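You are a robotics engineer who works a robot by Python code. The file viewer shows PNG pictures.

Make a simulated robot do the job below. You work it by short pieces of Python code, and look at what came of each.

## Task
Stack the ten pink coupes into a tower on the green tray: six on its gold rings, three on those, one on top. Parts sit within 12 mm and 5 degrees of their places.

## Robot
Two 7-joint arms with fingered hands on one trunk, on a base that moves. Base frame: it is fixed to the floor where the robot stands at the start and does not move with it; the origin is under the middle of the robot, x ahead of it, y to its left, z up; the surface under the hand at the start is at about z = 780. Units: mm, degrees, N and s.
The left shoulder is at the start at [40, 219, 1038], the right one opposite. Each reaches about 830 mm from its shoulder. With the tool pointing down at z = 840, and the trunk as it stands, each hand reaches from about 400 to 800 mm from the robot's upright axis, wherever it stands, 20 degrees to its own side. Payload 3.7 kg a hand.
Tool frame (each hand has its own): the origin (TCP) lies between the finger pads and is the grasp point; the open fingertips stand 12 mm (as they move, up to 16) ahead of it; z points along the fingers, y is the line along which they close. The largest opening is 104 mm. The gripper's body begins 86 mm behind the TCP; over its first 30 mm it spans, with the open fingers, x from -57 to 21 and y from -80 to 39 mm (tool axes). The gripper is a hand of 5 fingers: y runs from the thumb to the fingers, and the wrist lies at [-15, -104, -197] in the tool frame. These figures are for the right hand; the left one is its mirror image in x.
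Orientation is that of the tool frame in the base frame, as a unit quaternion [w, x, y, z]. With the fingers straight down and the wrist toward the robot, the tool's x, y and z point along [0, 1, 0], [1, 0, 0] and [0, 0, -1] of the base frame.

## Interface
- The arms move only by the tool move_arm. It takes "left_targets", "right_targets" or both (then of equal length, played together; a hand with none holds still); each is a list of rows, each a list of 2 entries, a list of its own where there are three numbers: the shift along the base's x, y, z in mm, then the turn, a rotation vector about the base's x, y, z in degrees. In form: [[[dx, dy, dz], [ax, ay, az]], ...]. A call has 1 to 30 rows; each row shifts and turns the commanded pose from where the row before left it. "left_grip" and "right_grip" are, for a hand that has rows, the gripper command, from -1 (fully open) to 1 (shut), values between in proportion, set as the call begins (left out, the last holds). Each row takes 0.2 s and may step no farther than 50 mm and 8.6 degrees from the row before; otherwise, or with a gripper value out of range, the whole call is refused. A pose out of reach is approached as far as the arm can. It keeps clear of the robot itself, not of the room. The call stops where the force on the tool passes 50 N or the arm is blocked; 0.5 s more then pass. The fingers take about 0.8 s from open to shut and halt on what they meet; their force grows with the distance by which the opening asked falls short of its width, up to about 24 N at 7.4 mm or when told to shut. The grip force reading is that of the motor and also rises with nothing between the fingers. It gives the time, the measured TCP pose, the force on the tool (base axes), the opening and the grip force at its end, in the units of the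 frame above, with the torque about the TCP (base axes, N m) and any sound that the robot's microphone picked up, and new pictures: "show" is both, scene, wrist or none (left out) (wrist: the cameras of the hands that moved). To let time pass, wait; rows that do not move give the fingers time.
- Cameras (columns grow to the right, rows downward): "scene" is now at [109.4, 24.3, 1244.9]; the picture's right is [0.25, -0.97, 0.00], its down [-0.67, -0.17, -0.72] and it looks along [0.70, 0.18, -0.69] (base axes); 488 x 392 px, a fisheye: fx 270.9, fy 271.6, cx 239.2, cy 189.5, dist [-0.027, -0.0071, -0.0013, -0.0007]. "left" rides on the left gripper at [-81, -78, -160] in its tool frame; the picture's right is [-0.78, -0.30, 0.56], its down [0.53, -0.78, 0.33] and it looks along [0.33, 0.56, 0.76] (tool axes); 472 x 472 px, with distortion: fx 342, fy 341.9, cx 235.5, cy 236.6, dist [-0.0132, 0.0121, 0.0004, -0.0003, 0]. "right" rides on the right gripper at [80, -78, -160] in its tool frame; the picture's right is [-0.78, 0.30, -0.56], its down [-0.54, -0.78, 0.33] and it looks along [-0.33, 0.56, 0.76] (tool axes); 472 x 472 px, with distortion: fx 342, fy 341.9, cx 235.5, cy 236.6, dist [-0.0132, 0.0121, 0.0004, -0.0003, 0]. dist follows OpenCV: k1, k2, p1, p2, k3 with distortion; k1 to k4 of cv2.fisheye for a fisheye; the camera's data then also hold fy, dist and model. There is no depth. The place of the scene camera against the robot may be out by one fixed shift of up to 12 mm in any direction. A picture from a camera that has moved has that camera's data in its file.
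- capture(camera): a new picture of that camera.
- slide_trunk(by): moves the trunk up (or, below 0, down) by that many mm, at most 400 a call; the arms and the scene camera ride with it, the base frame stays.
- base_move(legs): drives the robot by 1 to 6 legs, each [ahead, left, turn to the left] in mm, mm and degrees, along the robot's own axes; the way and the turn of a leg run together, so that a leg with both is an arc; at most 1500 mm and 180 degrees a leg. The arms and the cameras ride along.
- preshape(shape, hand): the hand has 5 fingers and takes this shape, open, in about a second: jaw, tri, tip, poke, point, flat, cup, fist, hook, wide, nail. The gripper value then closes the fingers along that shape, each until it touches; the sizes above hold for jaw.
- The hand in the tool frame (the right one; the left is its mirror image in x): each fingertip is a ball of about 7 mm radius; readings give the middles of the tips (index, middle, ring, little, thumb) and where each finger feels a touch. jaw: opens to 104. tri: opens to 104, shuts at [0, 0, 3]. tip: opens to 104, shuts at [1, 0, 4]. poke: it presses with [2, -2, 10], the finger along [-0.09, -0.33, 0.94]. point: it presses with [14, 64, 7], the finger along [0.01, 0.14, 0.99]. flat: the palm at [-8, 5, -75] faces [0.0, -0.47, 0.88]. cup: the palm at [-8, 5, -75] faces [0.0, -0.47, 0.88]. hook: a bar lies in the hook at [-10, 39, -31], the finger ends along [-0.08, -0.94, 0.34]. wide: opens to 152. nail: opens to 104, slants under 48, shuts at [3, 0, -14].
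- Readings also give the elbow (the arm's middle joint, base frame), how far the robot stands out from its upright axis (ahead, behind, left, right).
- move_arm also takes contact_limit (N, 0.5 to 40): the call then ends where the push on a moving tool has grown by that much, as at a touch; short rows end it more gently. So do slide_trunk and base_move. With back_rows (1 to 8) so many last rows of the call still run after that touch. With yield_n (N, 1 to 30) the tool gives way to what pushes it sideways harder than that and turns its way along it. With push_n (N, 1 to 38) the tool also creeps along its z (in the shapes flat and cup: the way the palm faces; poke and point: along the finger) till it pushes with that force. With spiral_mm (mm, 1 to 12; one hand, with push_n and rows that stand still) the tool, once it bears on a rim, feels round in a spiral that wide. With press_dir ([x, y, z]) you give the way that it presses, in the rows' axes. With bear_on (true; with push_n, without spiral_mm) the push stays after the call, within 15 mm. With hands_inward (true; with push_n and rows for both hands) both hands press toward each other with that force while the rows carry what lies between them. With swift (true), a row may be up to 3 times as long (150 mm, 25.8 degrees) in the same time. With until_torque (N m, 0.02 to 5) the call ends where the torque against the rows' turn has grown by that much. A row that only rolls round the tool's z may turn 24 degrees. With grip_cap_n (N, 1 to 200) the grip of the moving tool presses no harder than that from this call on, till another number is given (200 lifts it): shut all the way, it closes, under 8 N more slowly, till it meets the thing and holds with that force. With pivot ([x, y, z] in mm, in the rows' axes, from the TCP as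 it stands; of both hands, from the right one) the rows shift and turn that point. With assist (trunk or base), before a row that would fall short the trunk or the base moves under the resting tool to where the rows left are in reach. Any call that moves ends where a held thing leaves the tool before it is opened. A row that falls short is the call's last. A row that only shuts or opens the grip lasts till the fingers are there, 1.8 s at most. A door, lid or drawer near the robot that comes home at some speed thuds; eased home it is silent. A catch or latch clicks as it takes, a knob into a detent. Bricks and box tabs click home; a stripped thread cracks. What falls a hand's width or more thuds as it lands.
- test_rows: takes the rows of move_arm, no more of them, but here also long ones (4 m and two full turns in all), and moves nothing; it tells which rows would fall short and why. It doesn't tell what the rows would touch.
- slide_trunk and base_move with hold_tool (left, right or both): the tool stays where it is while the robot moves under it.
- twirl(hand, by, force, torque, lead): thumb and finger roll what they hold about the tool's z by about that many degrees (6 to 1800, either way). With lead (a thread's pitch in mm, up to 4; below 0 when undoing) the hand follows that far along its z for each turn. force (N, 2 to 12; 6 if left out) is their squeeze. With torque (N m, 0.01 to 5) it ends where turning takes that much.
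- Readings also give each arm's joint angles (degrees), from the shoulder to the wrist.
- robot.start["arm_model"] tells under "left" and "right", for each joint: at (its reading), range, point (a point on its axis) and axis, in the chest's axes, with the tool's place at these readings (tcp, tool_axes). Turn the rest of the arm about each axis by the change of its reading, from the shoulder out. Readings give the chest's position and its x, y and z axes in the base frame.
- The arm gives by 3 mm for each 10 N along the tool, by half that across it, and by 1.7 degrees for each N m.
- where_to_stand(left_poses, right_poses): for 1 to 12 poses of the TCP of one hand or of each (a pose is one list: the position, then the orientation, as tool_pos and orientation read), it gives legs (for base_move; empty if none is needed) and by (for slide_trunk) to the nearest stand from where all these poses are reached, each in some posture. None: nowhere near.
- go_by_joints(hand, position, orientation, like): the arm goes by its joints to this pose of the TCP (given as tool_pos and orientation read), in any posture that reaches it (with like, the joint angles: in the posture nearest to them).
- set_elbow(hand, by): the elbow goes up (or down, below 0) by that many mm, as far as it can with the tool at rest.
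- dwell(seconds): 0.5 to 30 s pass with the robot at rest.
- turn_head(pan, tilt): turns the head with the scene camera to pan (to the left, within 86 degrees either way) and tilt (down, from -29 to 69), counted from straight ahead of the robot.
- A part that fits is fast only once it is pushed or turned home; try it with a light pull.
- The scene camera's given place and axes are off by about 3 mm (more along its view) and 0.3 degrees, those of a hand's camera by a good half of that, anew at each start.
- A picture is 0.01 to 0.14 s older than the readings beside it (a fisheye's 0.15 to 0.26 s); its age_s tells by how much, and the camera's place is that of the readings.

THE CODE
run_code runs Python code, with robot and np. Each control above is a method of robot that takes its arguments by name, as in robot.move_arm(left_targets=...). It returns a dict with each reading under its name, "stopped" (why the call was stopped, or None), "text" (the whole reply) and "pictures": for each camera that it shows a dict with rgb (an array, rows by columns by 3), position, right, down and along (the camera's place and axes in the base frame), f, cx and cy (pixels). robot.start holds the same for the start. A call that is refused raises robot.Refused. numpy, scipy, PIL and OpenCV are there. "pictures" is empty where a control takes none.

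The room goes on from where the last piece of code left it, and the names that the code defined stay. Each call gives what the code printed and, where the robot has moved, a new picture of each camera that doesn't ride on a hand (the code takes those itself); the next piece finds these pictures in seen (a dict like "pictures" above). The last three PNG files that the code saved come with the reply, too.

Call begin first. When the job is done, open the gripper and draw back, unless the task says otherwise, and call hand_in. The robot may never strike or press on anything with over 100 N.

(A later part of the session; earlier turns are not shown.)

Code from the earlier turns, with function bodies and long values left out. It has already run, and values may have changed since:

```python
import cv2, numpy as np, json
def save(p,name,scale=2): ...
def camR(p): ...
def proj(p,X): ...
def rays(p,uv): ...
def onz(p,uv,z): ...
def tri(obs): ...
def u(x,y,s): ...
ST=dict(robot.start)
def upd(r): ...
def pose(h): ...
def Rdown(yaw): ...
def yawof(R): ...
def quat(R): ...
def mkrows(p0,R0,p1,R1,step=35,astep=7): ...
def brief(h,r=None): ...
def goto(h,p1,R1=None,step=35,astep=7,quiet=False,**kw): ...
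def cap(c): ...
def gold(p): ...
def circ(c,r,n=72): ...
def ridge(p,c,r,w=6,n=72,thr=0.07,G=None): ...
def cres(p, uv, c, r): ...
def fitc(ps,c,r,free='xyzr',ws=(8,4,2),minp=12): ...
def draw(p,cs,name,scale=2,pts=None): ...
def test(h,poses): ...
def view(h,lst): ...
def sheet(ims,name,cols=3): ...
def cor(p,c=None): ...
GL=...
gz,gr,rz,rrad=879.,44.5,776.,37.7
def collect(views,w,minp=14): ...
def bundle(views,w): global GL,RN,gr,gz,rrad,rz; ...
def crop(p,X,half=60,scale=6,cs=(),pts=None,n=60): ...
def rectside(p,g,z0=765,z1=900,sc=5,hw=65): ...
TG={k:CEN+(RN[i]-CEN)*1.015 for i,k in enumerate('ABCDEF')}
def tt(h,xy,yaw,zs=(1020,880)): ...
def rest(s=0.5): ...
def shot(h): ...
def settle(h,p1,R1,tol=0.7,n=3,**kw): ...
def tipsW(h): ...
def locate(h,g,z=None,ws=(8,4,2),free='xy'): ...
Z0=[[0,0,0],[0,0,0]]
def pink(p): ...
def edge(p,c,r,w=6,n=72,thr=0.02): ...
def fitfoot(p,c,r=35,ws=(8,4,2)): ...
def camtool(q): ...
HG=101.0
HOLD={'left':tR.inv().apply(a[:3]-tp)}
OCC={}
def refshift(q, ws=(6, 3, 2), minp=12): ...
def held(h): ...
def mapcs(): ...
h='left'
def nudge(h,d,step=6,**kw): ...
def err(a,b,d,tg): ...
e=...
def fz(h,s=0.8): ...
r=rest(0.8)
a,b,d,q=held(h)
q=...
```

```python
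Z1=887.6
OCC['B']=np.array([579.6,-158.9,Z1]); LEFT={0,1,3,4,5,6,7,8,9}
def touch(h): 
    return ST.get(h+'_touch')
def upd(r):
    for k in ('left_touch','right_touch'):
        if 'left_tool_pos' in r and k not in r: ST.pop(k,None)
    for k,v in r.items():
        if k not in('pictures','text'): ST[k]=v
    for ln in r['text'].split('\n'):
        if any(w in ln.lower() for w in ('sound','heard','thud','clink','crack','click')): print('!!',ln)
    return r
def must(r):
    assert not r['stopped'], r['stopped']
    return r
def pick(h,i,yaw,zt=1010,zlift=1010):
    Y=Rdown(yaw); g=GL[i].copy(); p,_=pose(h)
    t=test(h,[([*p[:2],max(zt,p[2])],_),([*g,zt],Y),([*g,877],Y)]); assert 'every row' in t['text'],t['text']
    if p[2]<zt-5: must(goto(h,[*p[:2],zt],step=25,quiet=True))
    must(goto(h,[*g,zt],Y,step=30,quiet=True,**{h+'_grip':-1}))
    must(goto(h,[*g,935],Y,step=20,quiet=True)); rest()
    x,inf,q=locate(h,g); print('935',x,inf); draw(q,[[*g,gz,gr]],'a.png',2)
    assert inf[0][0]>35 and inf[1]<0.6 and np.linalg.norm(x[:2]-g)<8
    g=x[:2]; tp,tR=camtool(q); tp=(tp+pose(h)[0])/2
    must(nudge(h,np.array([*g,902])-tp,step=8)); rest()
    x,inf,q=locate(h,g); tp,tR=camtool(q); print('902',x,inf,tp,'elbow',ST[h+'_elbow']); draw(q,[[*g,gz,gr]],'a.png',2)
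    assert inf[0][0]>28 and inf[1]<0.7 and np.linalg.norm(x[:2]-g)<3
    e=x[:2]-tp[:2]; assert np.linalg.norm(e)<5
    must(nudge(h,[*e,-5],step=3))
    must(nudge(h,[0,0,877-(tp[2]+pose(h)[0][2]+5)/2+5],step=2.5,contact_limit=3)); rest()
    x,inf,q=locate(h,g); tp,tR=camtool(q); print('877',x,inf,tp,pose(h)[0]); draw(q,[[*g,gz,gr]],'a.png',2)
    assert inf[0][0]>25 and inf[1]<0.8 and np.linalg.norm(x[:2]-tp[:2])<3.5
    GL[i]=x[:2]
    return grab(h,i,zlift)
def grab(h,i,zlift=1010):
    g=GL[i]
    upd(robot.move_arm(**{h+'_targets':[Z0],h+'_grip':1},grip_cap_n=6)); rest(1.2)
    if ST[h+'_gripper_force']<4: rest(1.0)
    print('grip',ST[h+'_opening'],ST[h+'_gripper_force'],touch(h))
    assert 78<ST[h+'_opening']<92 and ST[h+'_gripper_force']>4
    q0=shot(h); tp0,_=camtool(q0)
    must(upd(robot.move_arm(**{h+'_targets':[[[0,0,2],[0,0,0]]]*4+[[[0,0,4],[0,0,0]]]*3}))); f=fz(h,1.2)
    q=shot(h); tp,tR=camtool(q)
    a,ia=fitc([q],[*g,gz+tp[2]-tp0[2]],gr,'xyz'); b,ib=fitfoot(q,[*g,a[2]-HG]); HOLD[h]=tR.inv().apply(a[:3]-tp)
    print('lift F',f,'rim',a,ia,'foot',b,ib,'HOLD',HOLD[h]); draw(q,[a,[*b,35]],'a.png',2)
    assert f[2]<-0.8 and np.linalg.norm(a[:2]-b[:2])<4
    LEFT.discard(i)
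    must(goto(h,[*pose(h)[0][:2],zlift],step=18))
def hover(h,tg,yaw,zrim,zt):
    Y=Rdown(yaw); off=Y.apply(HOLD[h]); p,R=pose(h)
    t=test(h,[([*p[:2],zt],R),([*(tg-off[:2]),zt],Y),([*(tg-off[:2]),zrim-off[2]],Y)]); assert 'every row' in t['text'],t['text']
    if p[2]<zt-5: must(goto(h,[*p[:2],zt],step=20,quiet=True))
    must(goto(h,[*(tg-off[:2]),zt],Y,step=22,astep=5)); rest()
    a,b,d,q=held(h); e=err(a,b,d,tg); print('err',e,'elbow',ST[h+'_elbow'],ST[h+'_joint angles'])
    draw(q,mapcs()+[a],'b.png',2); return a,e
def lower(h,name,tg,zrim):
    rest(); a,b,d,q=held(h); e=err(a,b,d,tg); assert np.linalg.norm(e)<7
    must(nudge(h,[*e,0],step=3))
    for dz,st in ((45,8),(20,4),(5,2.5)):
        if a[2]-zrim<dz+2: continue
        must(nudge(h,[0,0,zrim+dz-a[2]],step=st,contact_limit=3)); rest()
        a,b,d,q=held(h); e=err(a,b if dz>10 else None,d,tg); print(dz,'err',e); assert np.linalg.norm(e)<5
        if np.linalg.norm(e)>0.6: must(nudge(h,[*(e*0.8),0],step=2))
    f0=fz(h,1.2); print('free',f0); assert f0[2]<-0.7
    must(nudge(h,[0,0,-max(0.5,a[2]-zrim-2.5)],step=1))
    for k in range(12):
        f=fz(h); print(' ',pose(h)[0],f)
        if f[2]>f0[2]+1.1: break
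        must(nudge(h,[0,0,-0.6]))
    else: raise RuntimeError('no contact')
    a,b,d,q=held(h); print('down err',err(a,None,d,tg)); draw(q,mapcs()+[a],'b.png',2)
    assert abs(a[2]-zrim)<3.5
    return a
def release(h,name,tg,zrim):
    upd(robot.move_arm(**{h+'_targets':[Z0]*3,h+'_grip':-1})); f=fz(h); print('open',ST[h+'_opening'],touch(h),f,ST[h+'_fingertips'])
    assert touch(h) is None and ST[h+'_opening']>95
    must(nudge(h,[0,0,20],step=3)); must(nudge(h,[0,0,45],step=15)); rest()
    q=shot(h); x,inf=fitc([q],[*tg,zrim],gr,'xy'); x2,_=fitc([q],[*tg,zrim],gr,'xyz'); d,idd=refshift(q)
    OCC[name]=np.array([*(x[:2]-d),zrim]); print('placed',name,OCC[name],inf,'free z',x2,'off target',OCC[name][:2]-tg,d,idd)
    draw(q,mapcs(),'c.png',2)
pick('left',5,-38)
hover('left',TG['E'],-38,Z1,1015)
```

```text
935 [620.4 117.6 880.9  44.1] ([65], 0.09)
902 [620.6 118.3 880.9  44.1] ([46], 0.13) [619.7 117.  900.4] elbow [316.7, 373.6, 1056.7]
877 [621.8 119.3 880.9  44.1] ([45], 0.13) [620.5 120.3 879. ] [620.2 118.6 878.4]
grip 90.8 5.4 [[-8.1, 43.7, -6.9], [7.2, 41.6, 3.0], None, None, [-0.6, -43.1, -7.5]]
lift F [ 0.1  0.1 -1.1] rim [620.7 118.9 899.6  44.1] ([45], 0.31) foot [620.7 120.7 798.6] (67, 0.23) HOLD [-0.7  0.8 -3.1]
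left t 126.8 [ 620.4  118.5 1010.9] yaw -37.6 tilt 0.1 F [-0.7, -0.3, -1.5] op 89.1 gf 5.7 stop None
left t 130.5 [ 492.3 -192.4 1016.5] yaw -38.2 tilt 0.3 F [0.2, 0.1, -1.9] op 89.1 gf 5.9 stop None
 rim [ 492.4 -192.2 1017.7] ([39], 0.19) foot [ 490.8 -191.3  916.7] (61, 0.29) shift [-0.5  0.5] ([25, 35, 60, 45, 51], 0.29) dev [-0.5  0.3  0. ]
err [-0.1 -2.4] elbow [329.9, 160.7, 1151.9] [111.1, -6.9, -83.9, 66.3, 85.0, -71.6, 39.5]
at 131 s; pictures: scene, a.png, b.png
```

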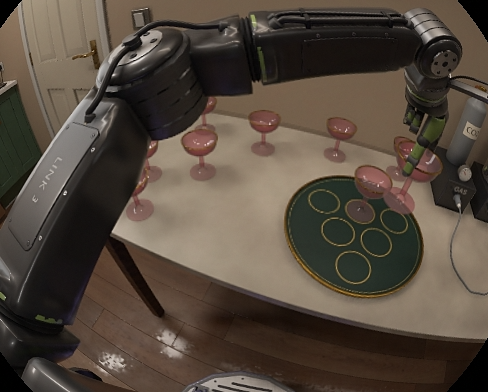

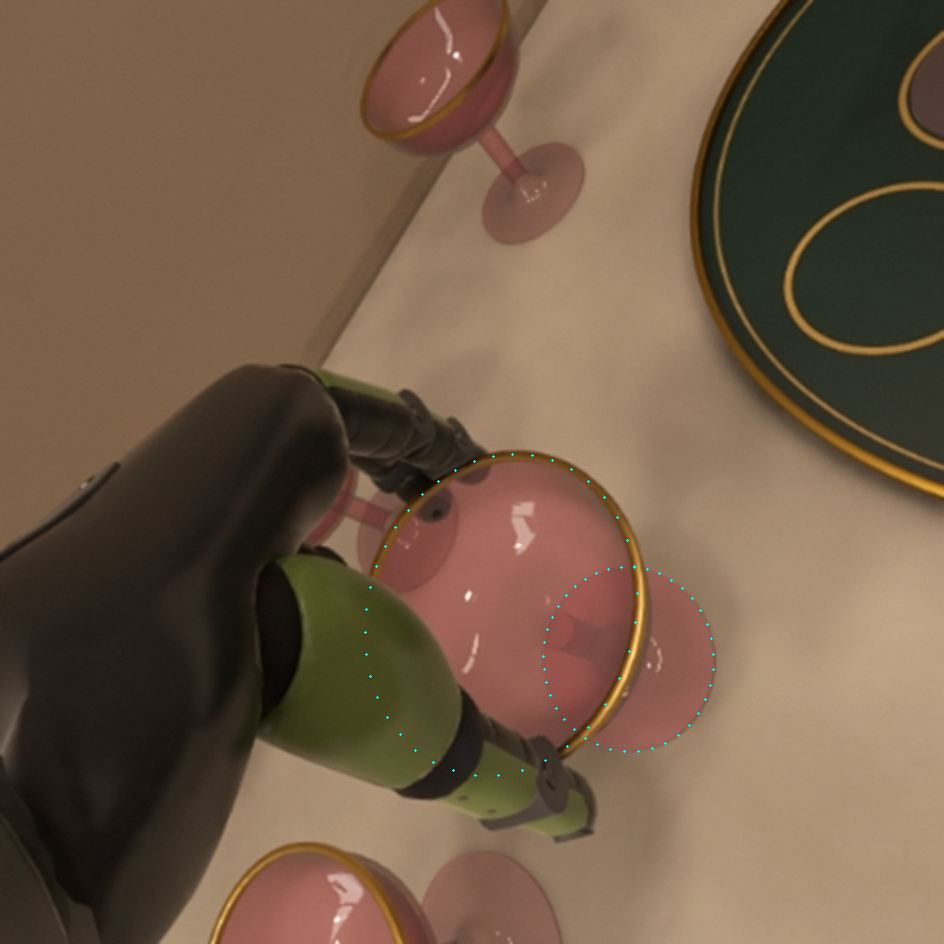

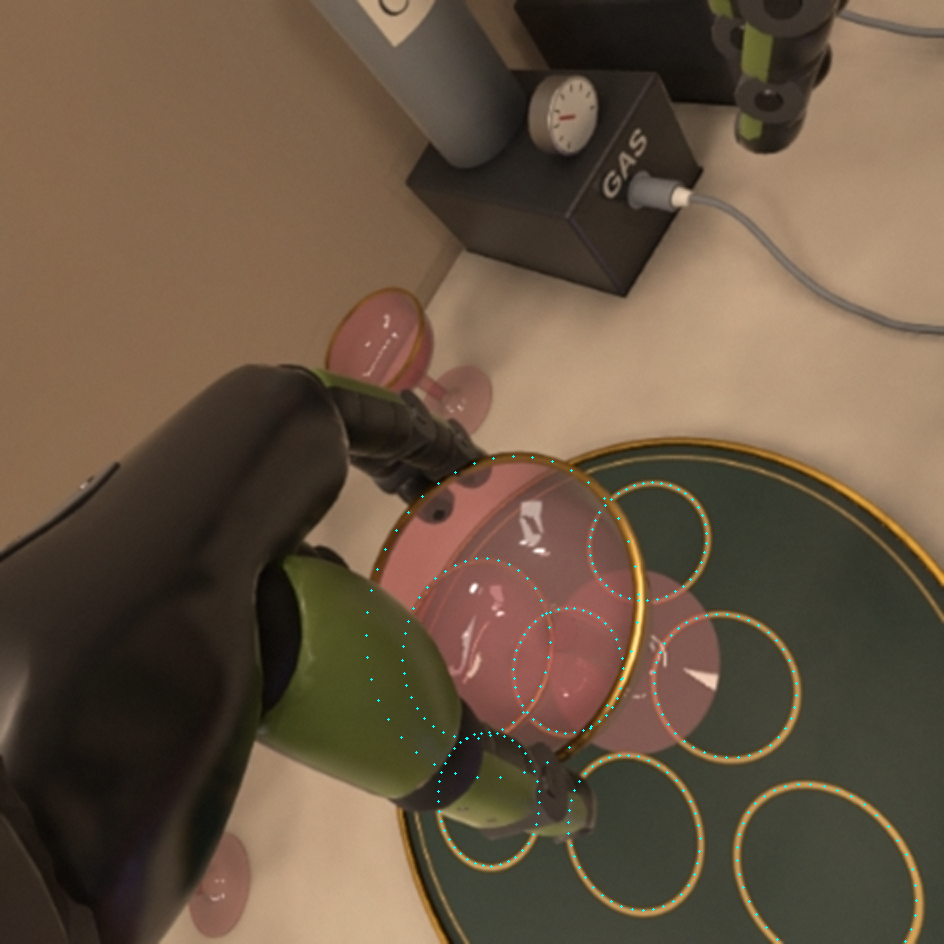

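```python
print(test('right',[([330,-470,1060],Rdown(-20))])['text'][:200])
goto('right',[330,-470,1060],Rdown(-20),step=20,astep=4)
def held(h):
    q=shot(h); tp,tR=camtool(q); c=tp+tR.apply(HOLD[h])
    a,ia=fitc([q],c,gr,'xy',ws=(5,3,2)); b,ib=fitfoot(q,[c[0],c[1],c[2]-HG],ws=(6,3,2)); d,idd=refshift(q)
    a2,_=fitc([q],a[:3],gr,'xyz',ws=(3,2))
    print(' rim',a[:3],ia,'foot',b,ib,'shift',d,idd,'dev',a[:3]-c,'dev3',a2[:3]-c)
    return a,b,d,q
a=lower('left','E',TG['E'],Z1)
```

```text
every row is in reach
right fingertips at the last pose, as now bent (base frame): [[386.0, -482.0, 1058.0], [381.0, -499.0, 1057.0], [375.0, -515.0, 1061.0], [368.0, -528.0, 1080.0], [274.0, -448.0, 
right t 133.7 [ 327.7 -468.6 1062.6] yaw -19.8 tilt 0.3 F [-0.6, 0.3, -0.3] op 103.7 gf 0.1 stop None
 rim [ 492.2 -192.4 1017.8] ([42], 0.24) foot [ 490.2 -191.4  916.8] (60, 0.27) shift [-0.4  0.5] ([26, 34, 60, 45, 52], 0.27) dev [-0.6  0.1  0. ] dev3 [-0.2 -0.1 -0.6]
 rim [ 493.3 -197.1  933.2] ([38], 0.18) foot [ 491.6 -196.   832.2] (62, 0.75) shift [0.5 0.3] ([38, 30, 37, 40, 41], 0.39) dev [-0.5  0.1  0. ] dev3 [-0.3  0.  -0.2]
45 err [-0.   2.3]
 rim [ 492.3 -195.9  907.7] ([40], 0.31) foot [ 489.8 -196.4  806.7] (68, 1.02) shift [-0.3 -0.6] ([41, 33, 27, 39, 40], 0.3) dev [-0.6 -0.1  0. ] dev3 [-0.4 -0.1 -0.4]
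20 err [0.7 0.9]
 rim [ 493.4 -192.3  891.5] ([38], 0.23) foot [ 492.8 -189.6  790.5] (59, 1.16) shift [0.6 0.7] ([41, 35, 27, 40, 39], 0.4) dev [-0.5  0.6  0. ] dev3 [-0.4  0.5 -0.1]
5 err [-0.8 -1.6]
free [ 0.  -0.1 -1.1]
  [ 490.9 -193.2  886.1] [ 0.1  0.2 -1.4]
  [ 493.6 -194.5  886.4] [ 0.   0.  -1.3]
  [ 493.6 -194.4  886.4] [ 0.   0.1 -1.2]
  [ 492.5 -194.5  885. ] [-0.2 -0.1 -1.5]
  [ 492.4 -193.9  884.8] [ 0.   0.2 -1. ]
  [ 491.5 -195.   883. ] [-0.3  0.7  1.6]
 rim [ 492.7 -194.4  887.3] ([38], 0.15) foot [ 488.9 -195.3  786.3] (39, 1.53) shift [1.2 1. ] ([42, 35, 25, 39, 38], 0.67) dev [-0.5  0.3  0. ] dev3 [-0.8  0.4  0.5]
down err [0.5 0.8]
at 155 s; pictures: scene, b.png
```

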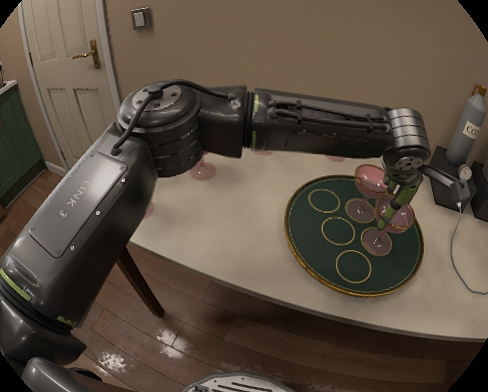

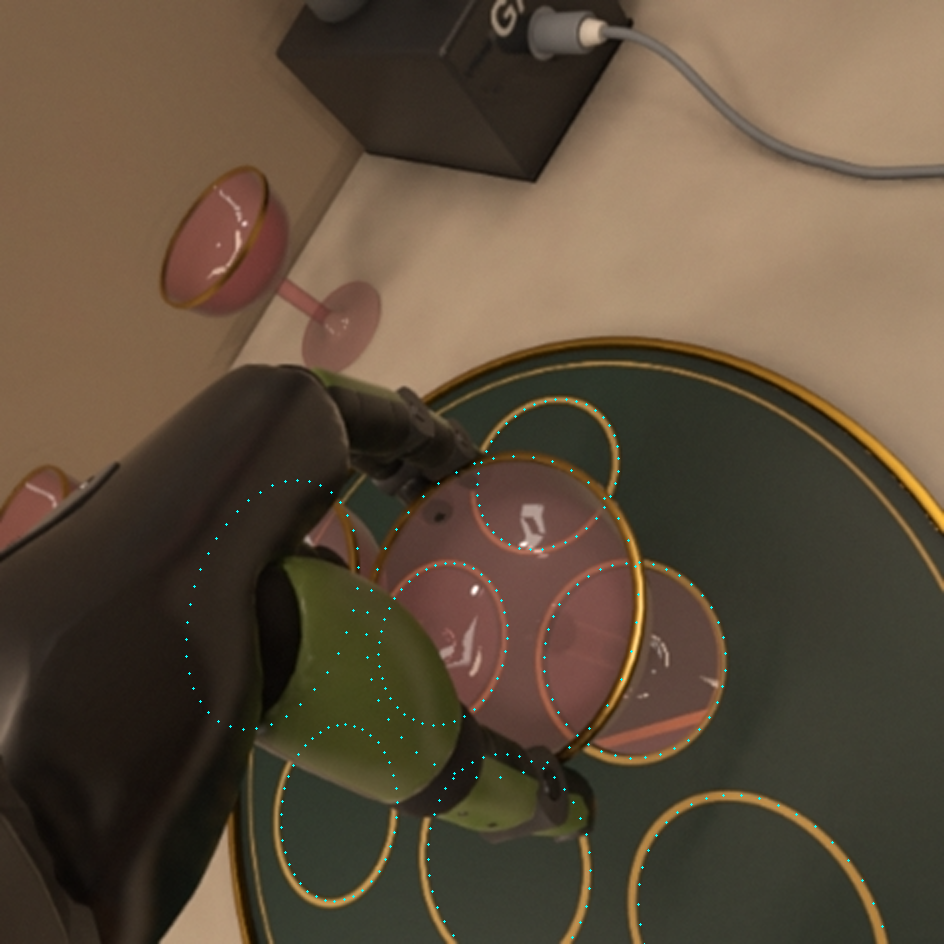

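```python
release('left','E',TG['E'],Z1)
goto('left',[*pose('left')[0][:2],1030],step=25)
goto('left',[480,250,1040],Rdown(-20),step=30)
r=upd(robot.turn_head(pan=0,tilt=69)); save(r['pictures']['scene'],'a.png',2); print(r['stands out'],r['robot x, y, heading'])
s=r['pictures']['scene']; s['hand']='scene'; s_down=cor(s)
r=upd(robot.turn_head(pan=-25,tilt=40)); save(r['pictures']['scene'],'b.png',2)
```

```text
open 97.9 None [-0.1 -0.1 -0. ] [[-8.1, 59.3, 3.1], [9.0, 59.5, 4.4], [25.2, -7.4, -56.1], [36.0, -8.1, -61.8], [-1.3, -60.2, 2.5]]
placed E [ 491.3 -194.9  887.6] ([69], 0.12) free z [ 490.7 -194.8  887.6   44.1] off target [-0.7 -0.3] [-0.5  0.2] ([29, 41, 29, 31, 43, 29], 0.38)
left t 165.8 [ 491.7 -194.5 1031.2] yaw -38.2 tilt 0.4 F [0.2, -0.5, -0.1] op 97.9 gf 0.0 stop None
left t 169.4 [ 480.5  251.1 1042.3] yaw -20.1 tilt 0.2 F [0.0, 0.5, 0.2] op 97.9 gf 0.0 stop None
[559.0, 410.0, 552.0, 599.0] [0.6, -1.5, 0.0]
at 172 s; pictures: scene, c.png, a.png, b.png
```

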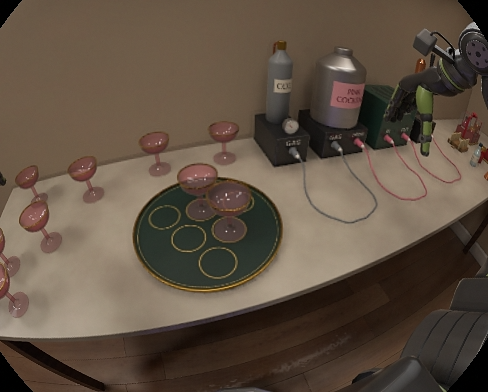

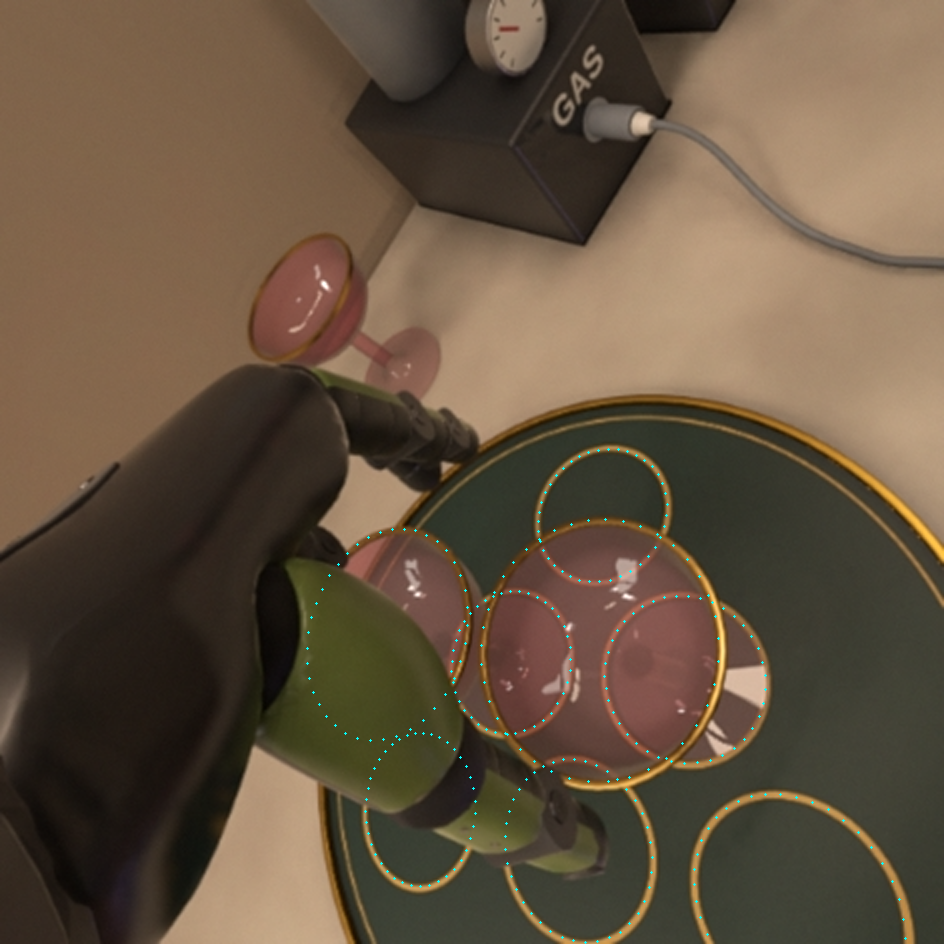

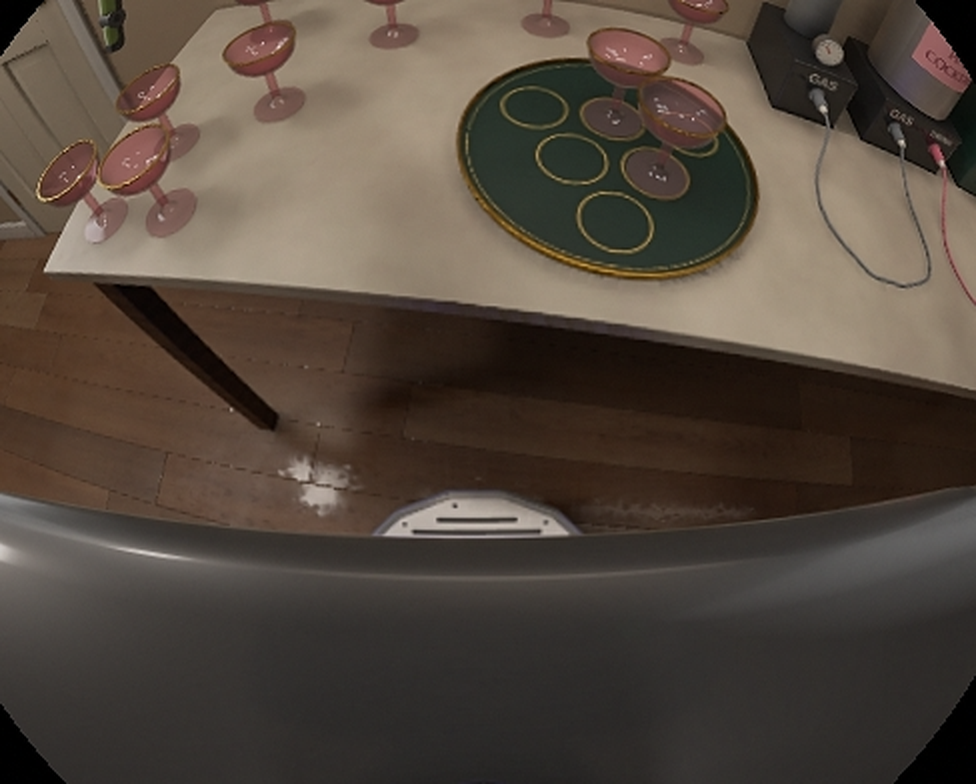

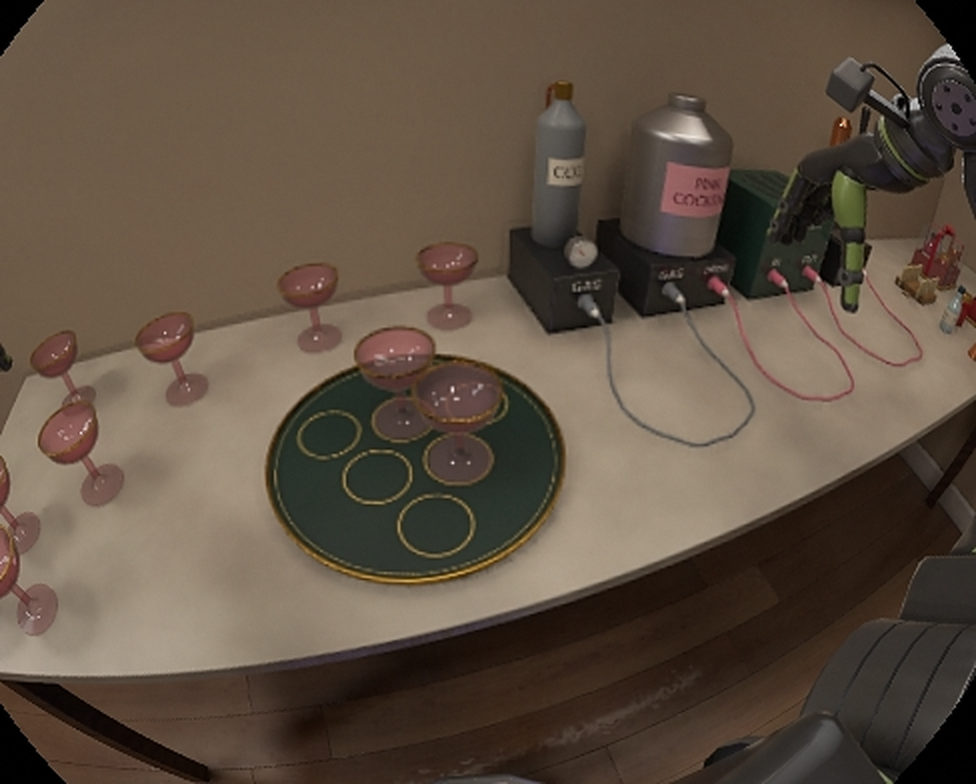

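```python
r=upd(robot.slide_trunk(by=70)); print(r['stopped'],r['chest position'])
r=upd(robot.base_move(legs=[[115,0,0]])); print(r['stopped'],r['robot x, y, heading'],r['chest position']); brief('left'); brief('right')
r=upd(robot.preshape(shape='tri',hand='right')); print(r['right_fingertips'],r['right_opening'])
r=upd(robot.turn_head(pan=0,tilt=50)); rest(); s=shot('scene')
draw(s,mapcs()+[[*GL[i],gz,gr] for i in LEFT],'a.png',3); print(refshift(s))
for i,y in ((9,10),(8,15)): tt('right',GL[i],y)
for k,y in [('C',22),('D',22),('F',82)]: tt('right',TG[k],y)
for i,y in ((6,5),(7,-10)): tt('left',GL[i],y)
for k,y in [('A',-38),('F',-98)]: tt('left',TG[k],y)
```

```text
None [1.2, -0.2, 1105.1]
None [114.0, 1.3, 0.1] [114.2, -0.6, 1106.3]
left t 175.3 [ 594.2  251.5 1111.5] yaw -20.1 tilt 0.3 F [0.2, 1.3, 1.1] op 97.9 gf 0.0 stop None
right t 175.3 [ 444.1 -466.  1130.5] yaw -20.1 tilt 0.3 F [-0.3, 0.9, 0.4] op 103.7 gf 0.0 stop None
[[8.0, 58.0, 2.8], [-7.9, 59.2, 3.7], [-24.6, -7.7, -52.8], [-36.6, -9.3, -57.0], [-0.2, -59.3, 1.6]] 102.3
(array([-0.9, -0.6]), ([47, 45, 55, 39, 52], 0.29))
right [ 769.  -299.7] 10 every row is in reach
right [802.7 -99.6] 15 every row is in reach
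right [ 566.4 -252.7] 22 every row is in reach
right [ 505.1 -101.3] 22 every row is in reach
right [ 418.2 -136.8] 82 every row is in reach
left [838.2 322.1] 5 every row is in reach
left [774.1 116.8] -10 every row is in reach
left [592.9 -65.9] -38 every row is in reach
left [ 418.2 -136.8] -98 every row is in reach
at 178 s; pictures: scene, a.png
```

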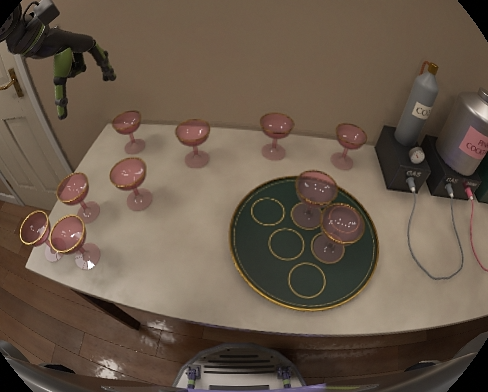

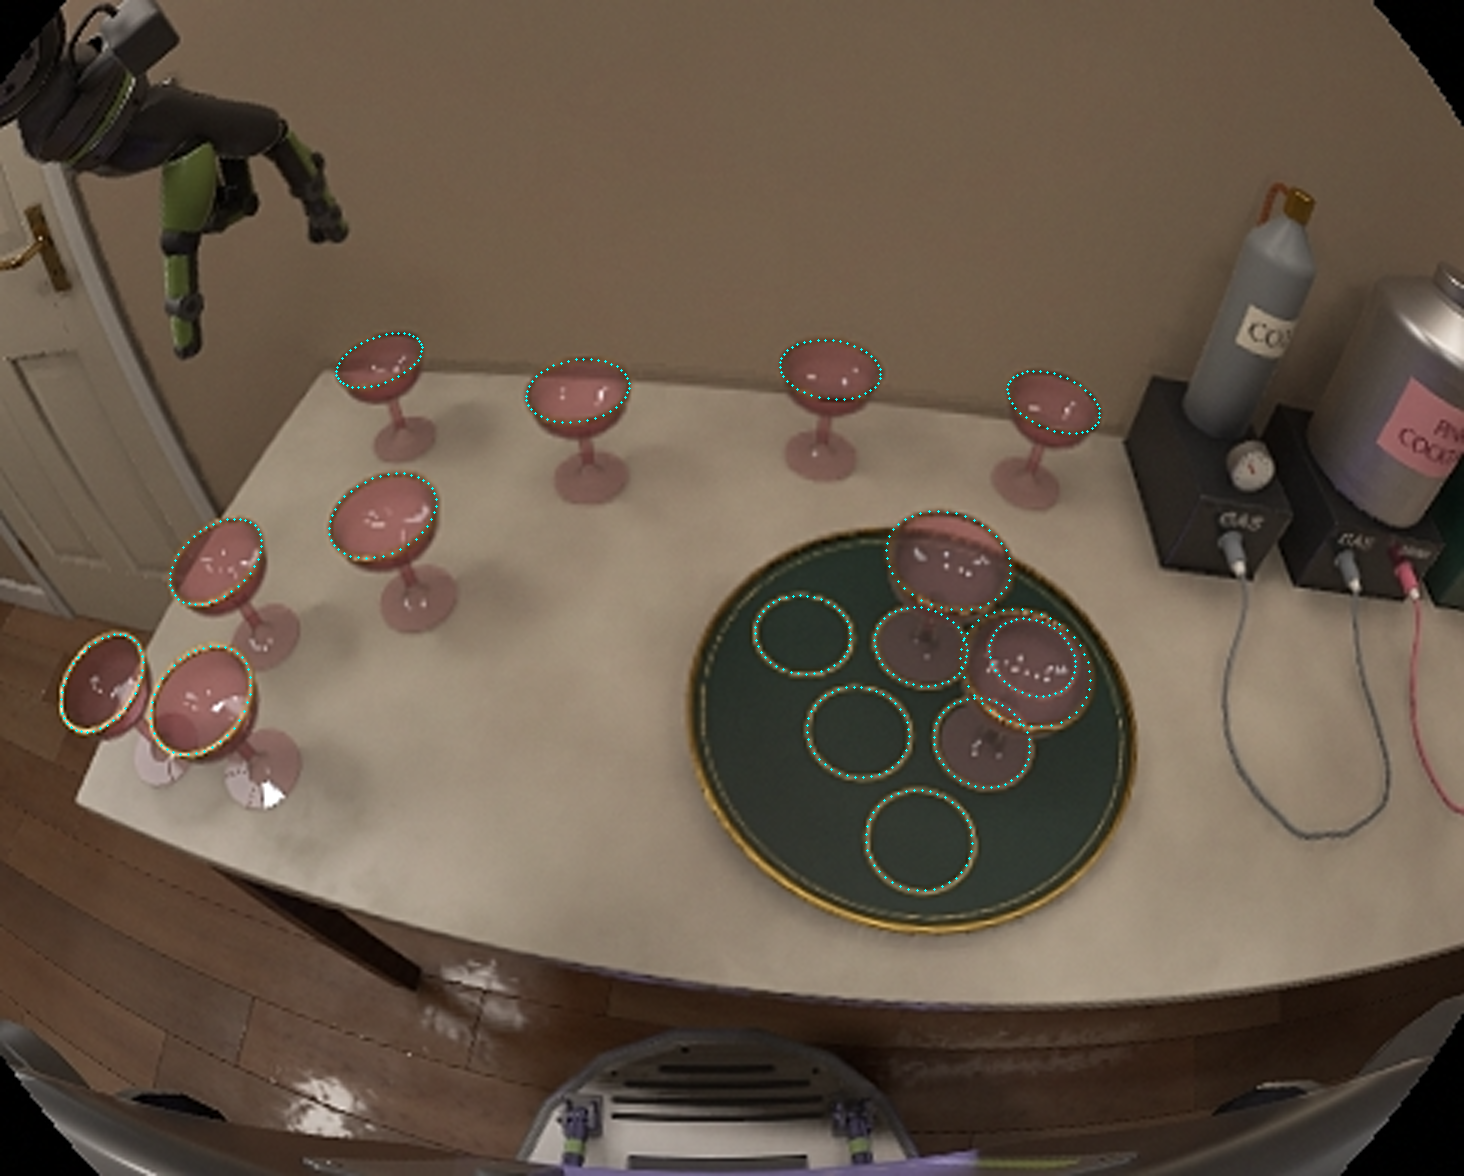

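```python
goto('right',[540,-300,1060],Rdown(5),step=25,astep=5); print(ST['right_elbow'],ST['right_joint angles'])
pick('right',9,5)
hover('right',TG['C'],22,Z1,1015)
```

```text
right t 180.3 [ 542.4 -297.5 1059.3] yaw 4.9 tilt 0.1 F [0.0, 0.1, 0.1] op 102.3 gf 0.1 stop None
[249.1, -520.2, 1153.9] [116.0, 74.6, -87.7, 120.7, 85.2, -82.3, 42.4]
935 [ 768.4 -299.   880.9   44.1] ([64], 0.15)
902 [ 769.5 -301.   880.9   44.1] ([48], 0.13) [ 767.8 -299.2  902.6] elbow [386.1, -433.4, 1113.8]
877 [ 767.6 -300.8  880.9   44.1] ([44], 0.17) [ 768.9 -301.4  875.9] [ 770.5 -302.9  877.4]
grip 84.5 6.2 [[9.0, 43.9, -8.0], [-7.4, 41.7, 2.9], None, None, [0.4, -45.2, -7.9]]
lift F [-0.1  0.1 -1.4] rim [ 769.9 -300.9  901.    44.1] ([44], 0.17) foot [ 768.7 -300.8  800. ] (69, 0.24) HOLD [ 1.   0.3 -3.7]
right t 197.4 [ 770.5 -300.7 1009.8] yaw 4.9 tilt 0.3 F [-0.4, -0.5, -1.5] op 83.5 gf 5.7 stop None
right t 200.4 [ 564.9 -254.4 1015.2] yaw 22.2 tilt 0.4 F [1.0, 0.4, -1.5] op 83.3 gf 6.3 stop None
 rim [ 563.5 -254.5 1017.5] ([43], 0.33) foot [ 561.3 -255.4  916.5] (66, 0.41) shift [-1.5 -0.9] ([25, 33, 69, 33], 0.38) dev [-0.2  0.   0. ] dev3 [ 1.   0.  -1.6]
err [2.5 1.3] elbow [272.4, -509.4, 1144.5] [108.2, 70.5, -89.4, 118.1, 86.8, -70.0, 28.3]
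at 201 s; pictures: scene, a.png, b.png
```

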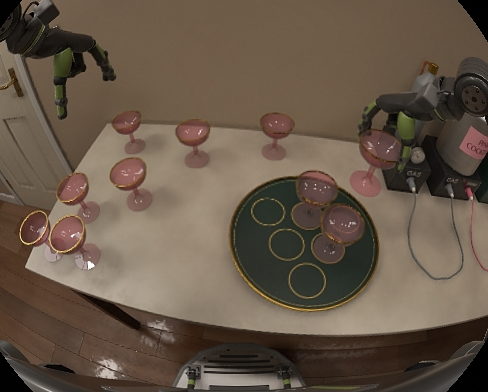

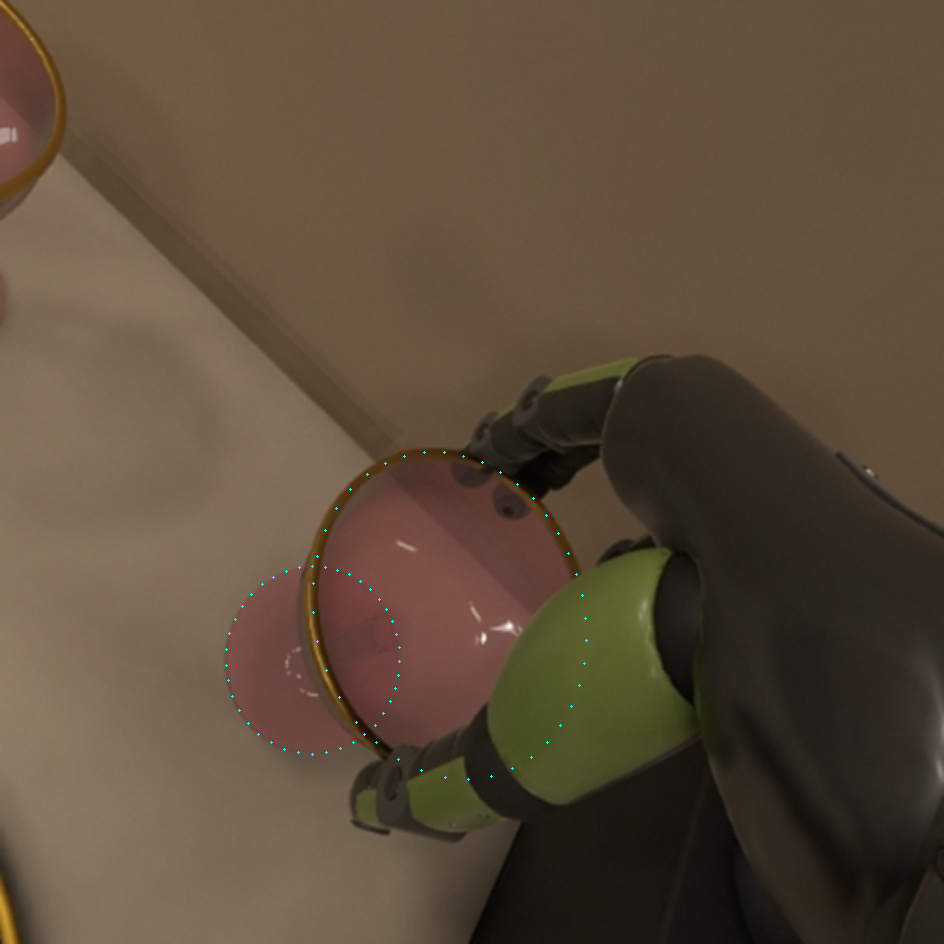

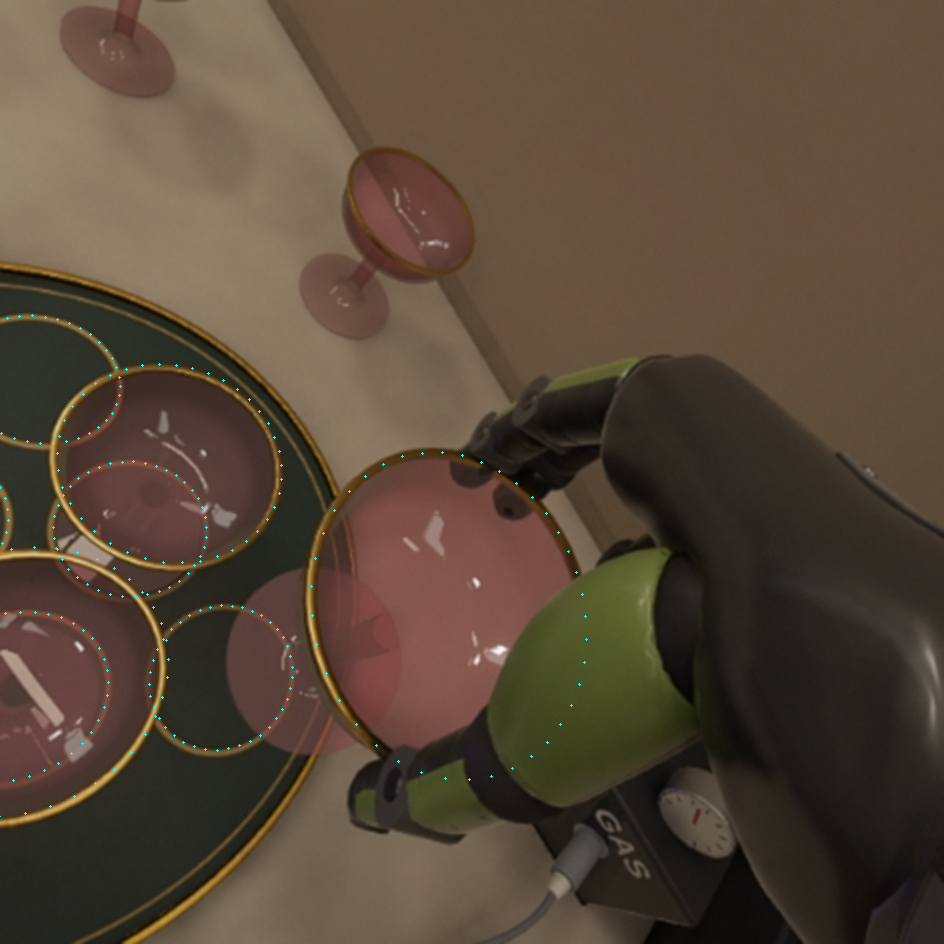

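```python
a=lower('right','C',TG['C'],Z1)
```

```text
rim [ 563.8 -254.6 1017.4] ([43], 0.34) foot [ 561.6 -255.4  916.4] (66, 0.38) shift [-1.4 -0.9] ([25, 33, 69, 33], 0.4) dev [-0.2  0.   0. ] dev3 [ 0.9  0.  -1.5]
 rim [ 565.9 -253.   933.9] ([42], 0.35) foot [ 563.7 -253.9  832.9] (58, 0.51) shift [-0.1 -1.8] ([29, 22, 62, 30], 0.38) dev [-0.2 -0.2  0. ] dev3 [ 0.9 -0.2 -1.5]
45 err [ 1.6 -1.1]
 rim [ 567.7 -253.6  905.8] ([40], 0.53) foot [ 565.  -252.8  804.8] (60, 0.53) shift [-0.2 -1.2] ([27, 19, 63, 29], 0.47) dev [-0.2 -0.1  0. ] dev3 [ 2.3 -0.2 -3. ]
20 err [-0.1 -0.7]
 rim [ 567.3 -253.6  895. ] ([40], 0.57) foot [ 565.2 -252.6  794. ] (62, 0.5) shift [-0.1 -0.1] ([25, 19, 64, 30], 0.53) dev [0.1 0.1 0. ] dev3 [ 2.1  0.1 -2.7]
5 err [-1.   0.7]
free [-0.1 -0.  -1.5]
  [ 567.4 -253.1  885.9] [-0.1  0.3 -1.3]
  [ 567.4 -253.4  885.4] [ 0.1  0.2 -1.4]
  [ 567.5 -253.7  883. ] [ 0.1  0.2 -1.4]
  [ 568.4 -254.4  884. ] [-0.4 -0.2 -0.1]
 rim [ 566.9 -254.4  886.8] ([42], 0.75) foot [ 568.  -255.9  785.8] (40, 0.72) shift [-1.  -1.5] ([31, 15, 66, 31], 0.55) dev [-0.2 -0.2  0. ] dev3 [ 2.4 -0.1 -3.8]
down err [-1.5  0.1]
at 220 s; pictures: scene, b.png
```

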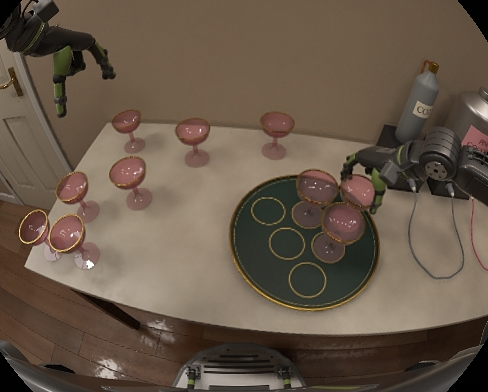

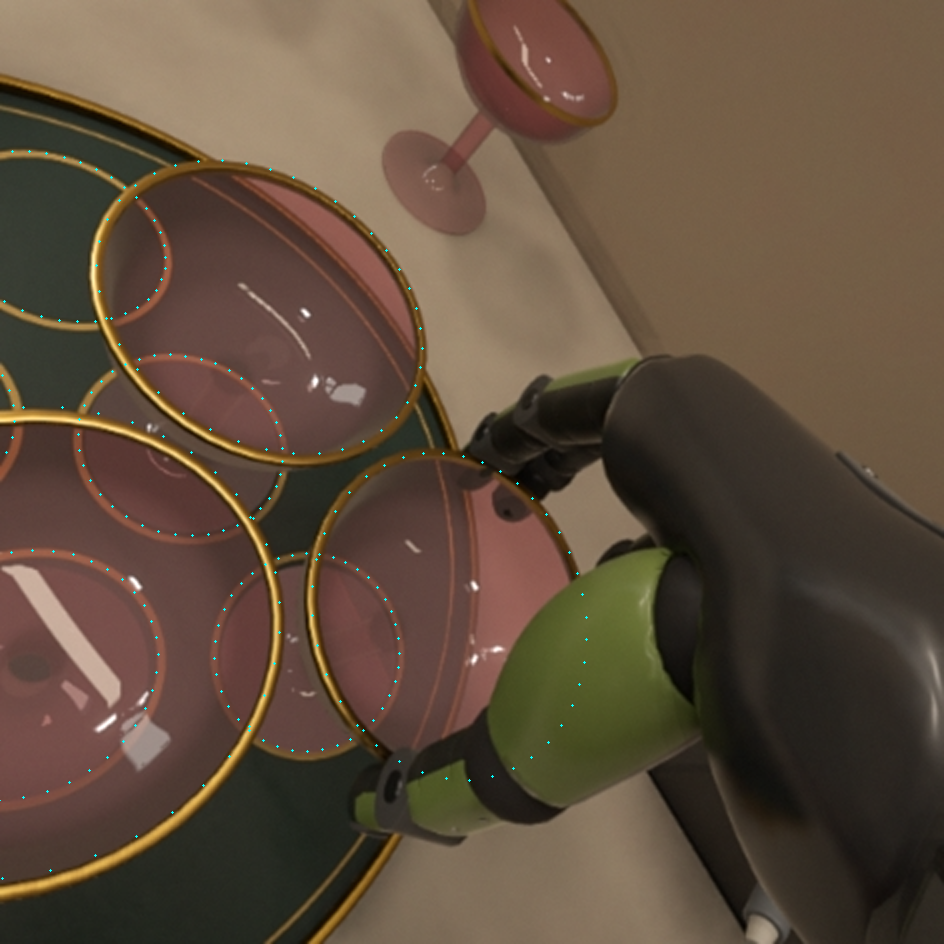

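```python
release('right','C',TG['C'],Z1)
pick('right',8,10)
hover('right',TG['D'],22,Z1,1015)
```

```text
open 98.9 None [-0.6 -0.  -0.2] [[8.3, 57.2, 3.4], [-9.0, 59.3, 4.8], [-25.0, -6.7, -55.5], [-36.8, -7.8, -62.2], [-0.1, -58.6, 0.7]]
placed C [ 565.3 -252.4  887.6] ([62], 0.41) free z [ 566.4 -252.5  885.7   44.1] off target [-1.1  0.4] [ 0.6 -0. ] ([25, 18, 65, 32], 0.48)
935 [801.5 -99.6 880.9  44.1] ([63], 0.07)
902 [ 802.4 -101.   880.9   44.1] ([47], 0.1) [800.5 -99.4 901.8] elbow [457.5, -302.3, 1116.0]
877 [802.1 -99.5 880.9  44.1] ([43], 0.18) [803.3 -99.6 876.6] [ 802.9 -101.2  878.5]
grip 90.0 6.0 [[9.0, 43.3, -7.6], [-6.9, 40.7, 3.0], None, None, [1.0, -45.7, -7.7]]
lift F [-0.   0.1 -1.1] rim [802.8 -99.1 898.6  44.1] ([44], 0.31) foot [ 802.1 -103.   797.6] (68, 0.36) HOLD [ 0.8 -0.1 -3.3]
Traceback (most recent call last):
  File "code27", line 3, in <module>
    pick('right',8,10)
    ~~~~^^^^^^^^^^^^^^
  File "code21", line 35, in pick
    return grab(h,i,zlift)
  File "code21", line 47, in grab
    assert f[2]<-0.8 and np.linalg.norm(a[:2]-b[:2])<4
           ^^^^^^^^^^^^^^^^^^^^^^^^^^^^^^^^^^^^^^^^^^^
AssertionError
at 242 s; pictures: scene, c.png, a.png
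```

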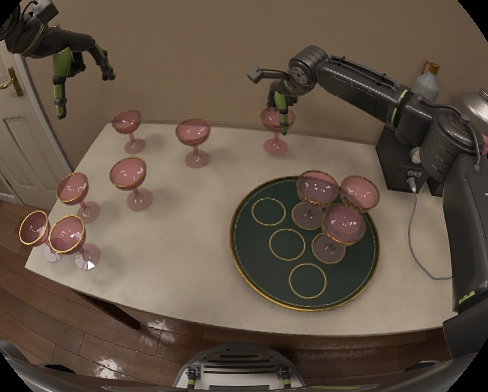

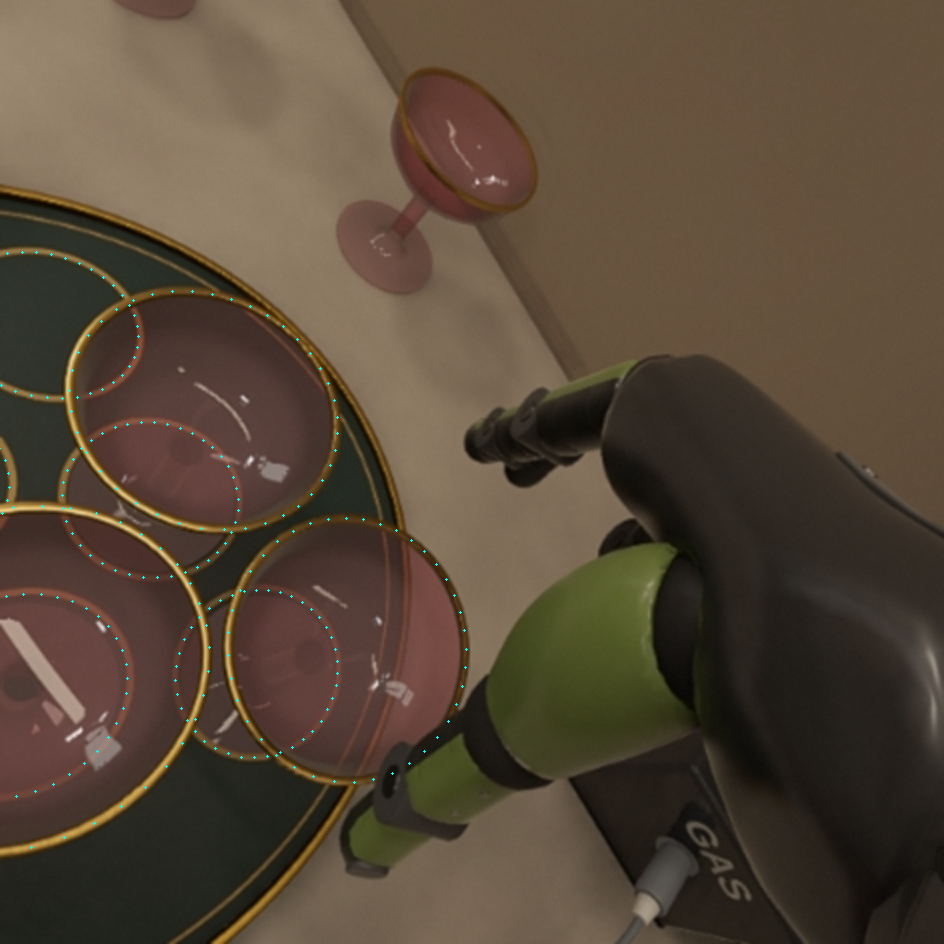

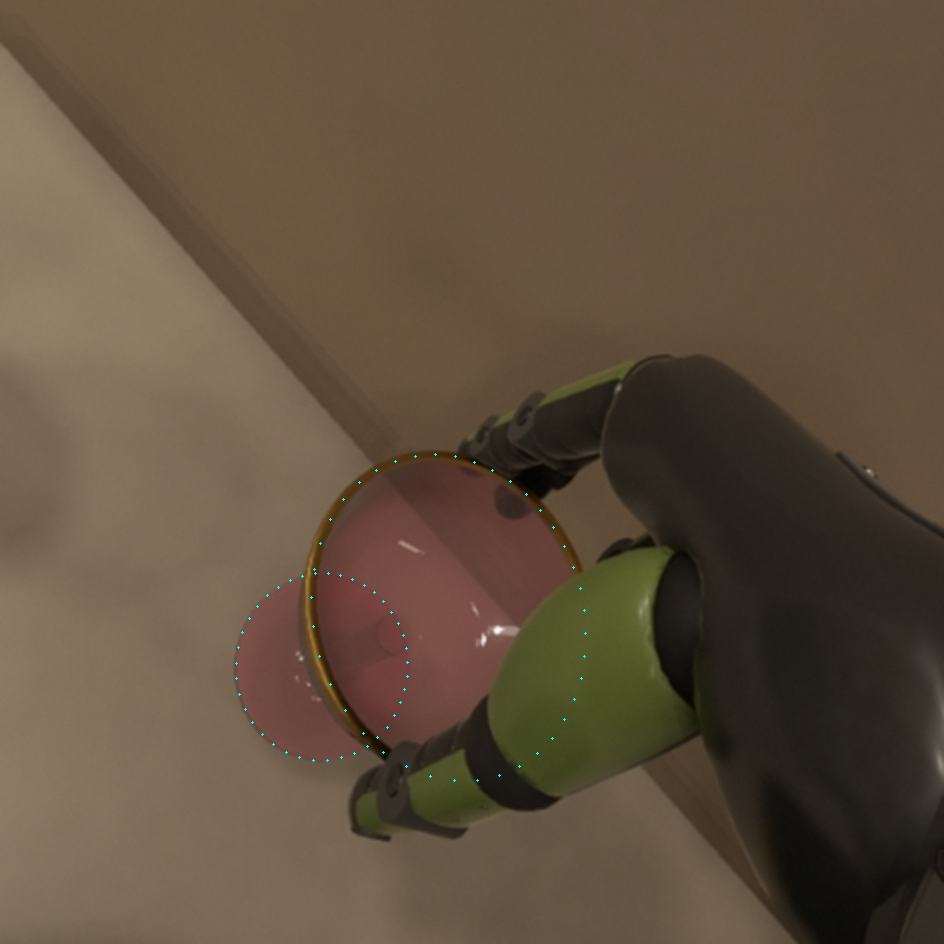

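```python
h='right'
for k in range(2):
    f=fz(h,1.0); a,b,d,q=held(h); print(f,ST[h+'_opening'],ST[h+'_gripper_force'],touch(h),ST[h+'_fingertips'])
f0=f
must(nudge(h,[0,0,-(a[2]-gz-3.5)],step=2))
for k in range(12):
    f=fz(h); print(' ',pose(h)[0],f)
    if f[2]>0.2: break
    must(nudge(h,[0,0,-0.6]))
a,b,d,q=held(h)
```

```text
rim [802.8 -99.1 898.6] ([44], 0.33) foot [ 802.1 -103.   797.6] (69, 0.27) shift [0. 0.] None dev [0. 0. 0.] dev3 [ 0.1 -0.  -0.3]
[ 0.2 -0.  -1.3] 89.9 5.9 [[8.5, 42.7, -6.8], [-6.8, 41.5, 2.7], None, None, [1.2, -44.6, -8.0]] [[8.3, 51.4, 4.7], [-9.2, 45.4, 3.8], [-26.5, -4.9, -65.0], [-36.9, -4.4, -70.0], [-0.2, -51.8, 3.8]]
 rim [802.8 -99.1 898.6] ([44], 0.34) foot [ 802.1 -103.   797.6] (69, 0.26) shift [0. 0.] None dev [-0.  0.  0.] dev3 [-0.  0.  0.]
[-0.1 -0.2 -1.4] 89.9 5.5 [[7.3, 43.1, -7.0], [-7.0, 41.0, 2.4], None, None, [1.0, -44.6, -8.6]] [[8.3, 51.4, 4.7], [-9.2, 45.4, 3.8], [-26.5, -4.9, -65.0], [-36.9, -4.4, -70.0], [-0.2, -51.8, 3.8]]
  [ 804.4 -100.9  882.8] [ 0.  -0.1 -1.4]
  [ 802.9 -100.9  881.5] [-0.1  0.  -1.4]
  [ 802.9 -101.   881.5] [ 0.  -0.1 -1.2]
  [ 803.  -101.4  879.7] [ 0.1  0.4 -1.5]
  [ 802.9 -100.6  880.5] [ 0.1  0.2 -1.8]
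  [803.4 -99.7 878.4] [ 0.3 -0.1 -1.2]
  [ 804.  -100.7  878.5] [-0.2  0.2 -1.5]
  [ 804.5 -100.4  877.8] [-0.2 -0.1 -0.6]
  [ 804.5 -100.4  877.8] [ 0.  -0.3 -0.8]
  [ 803.9 -100.9  877.1] [-0.3 -0.6  0.9]
 rim [ 803.1 -100.3  881. ] ([43], 0.17) foot [ 801.2 -100.2  780. ] (68, 0.25) shift [0. 0.] None dev [ 0.4 -0.   0. ] dev3 [ 0.4 -0.   0. ]
at 258 s; pictures: scene
```

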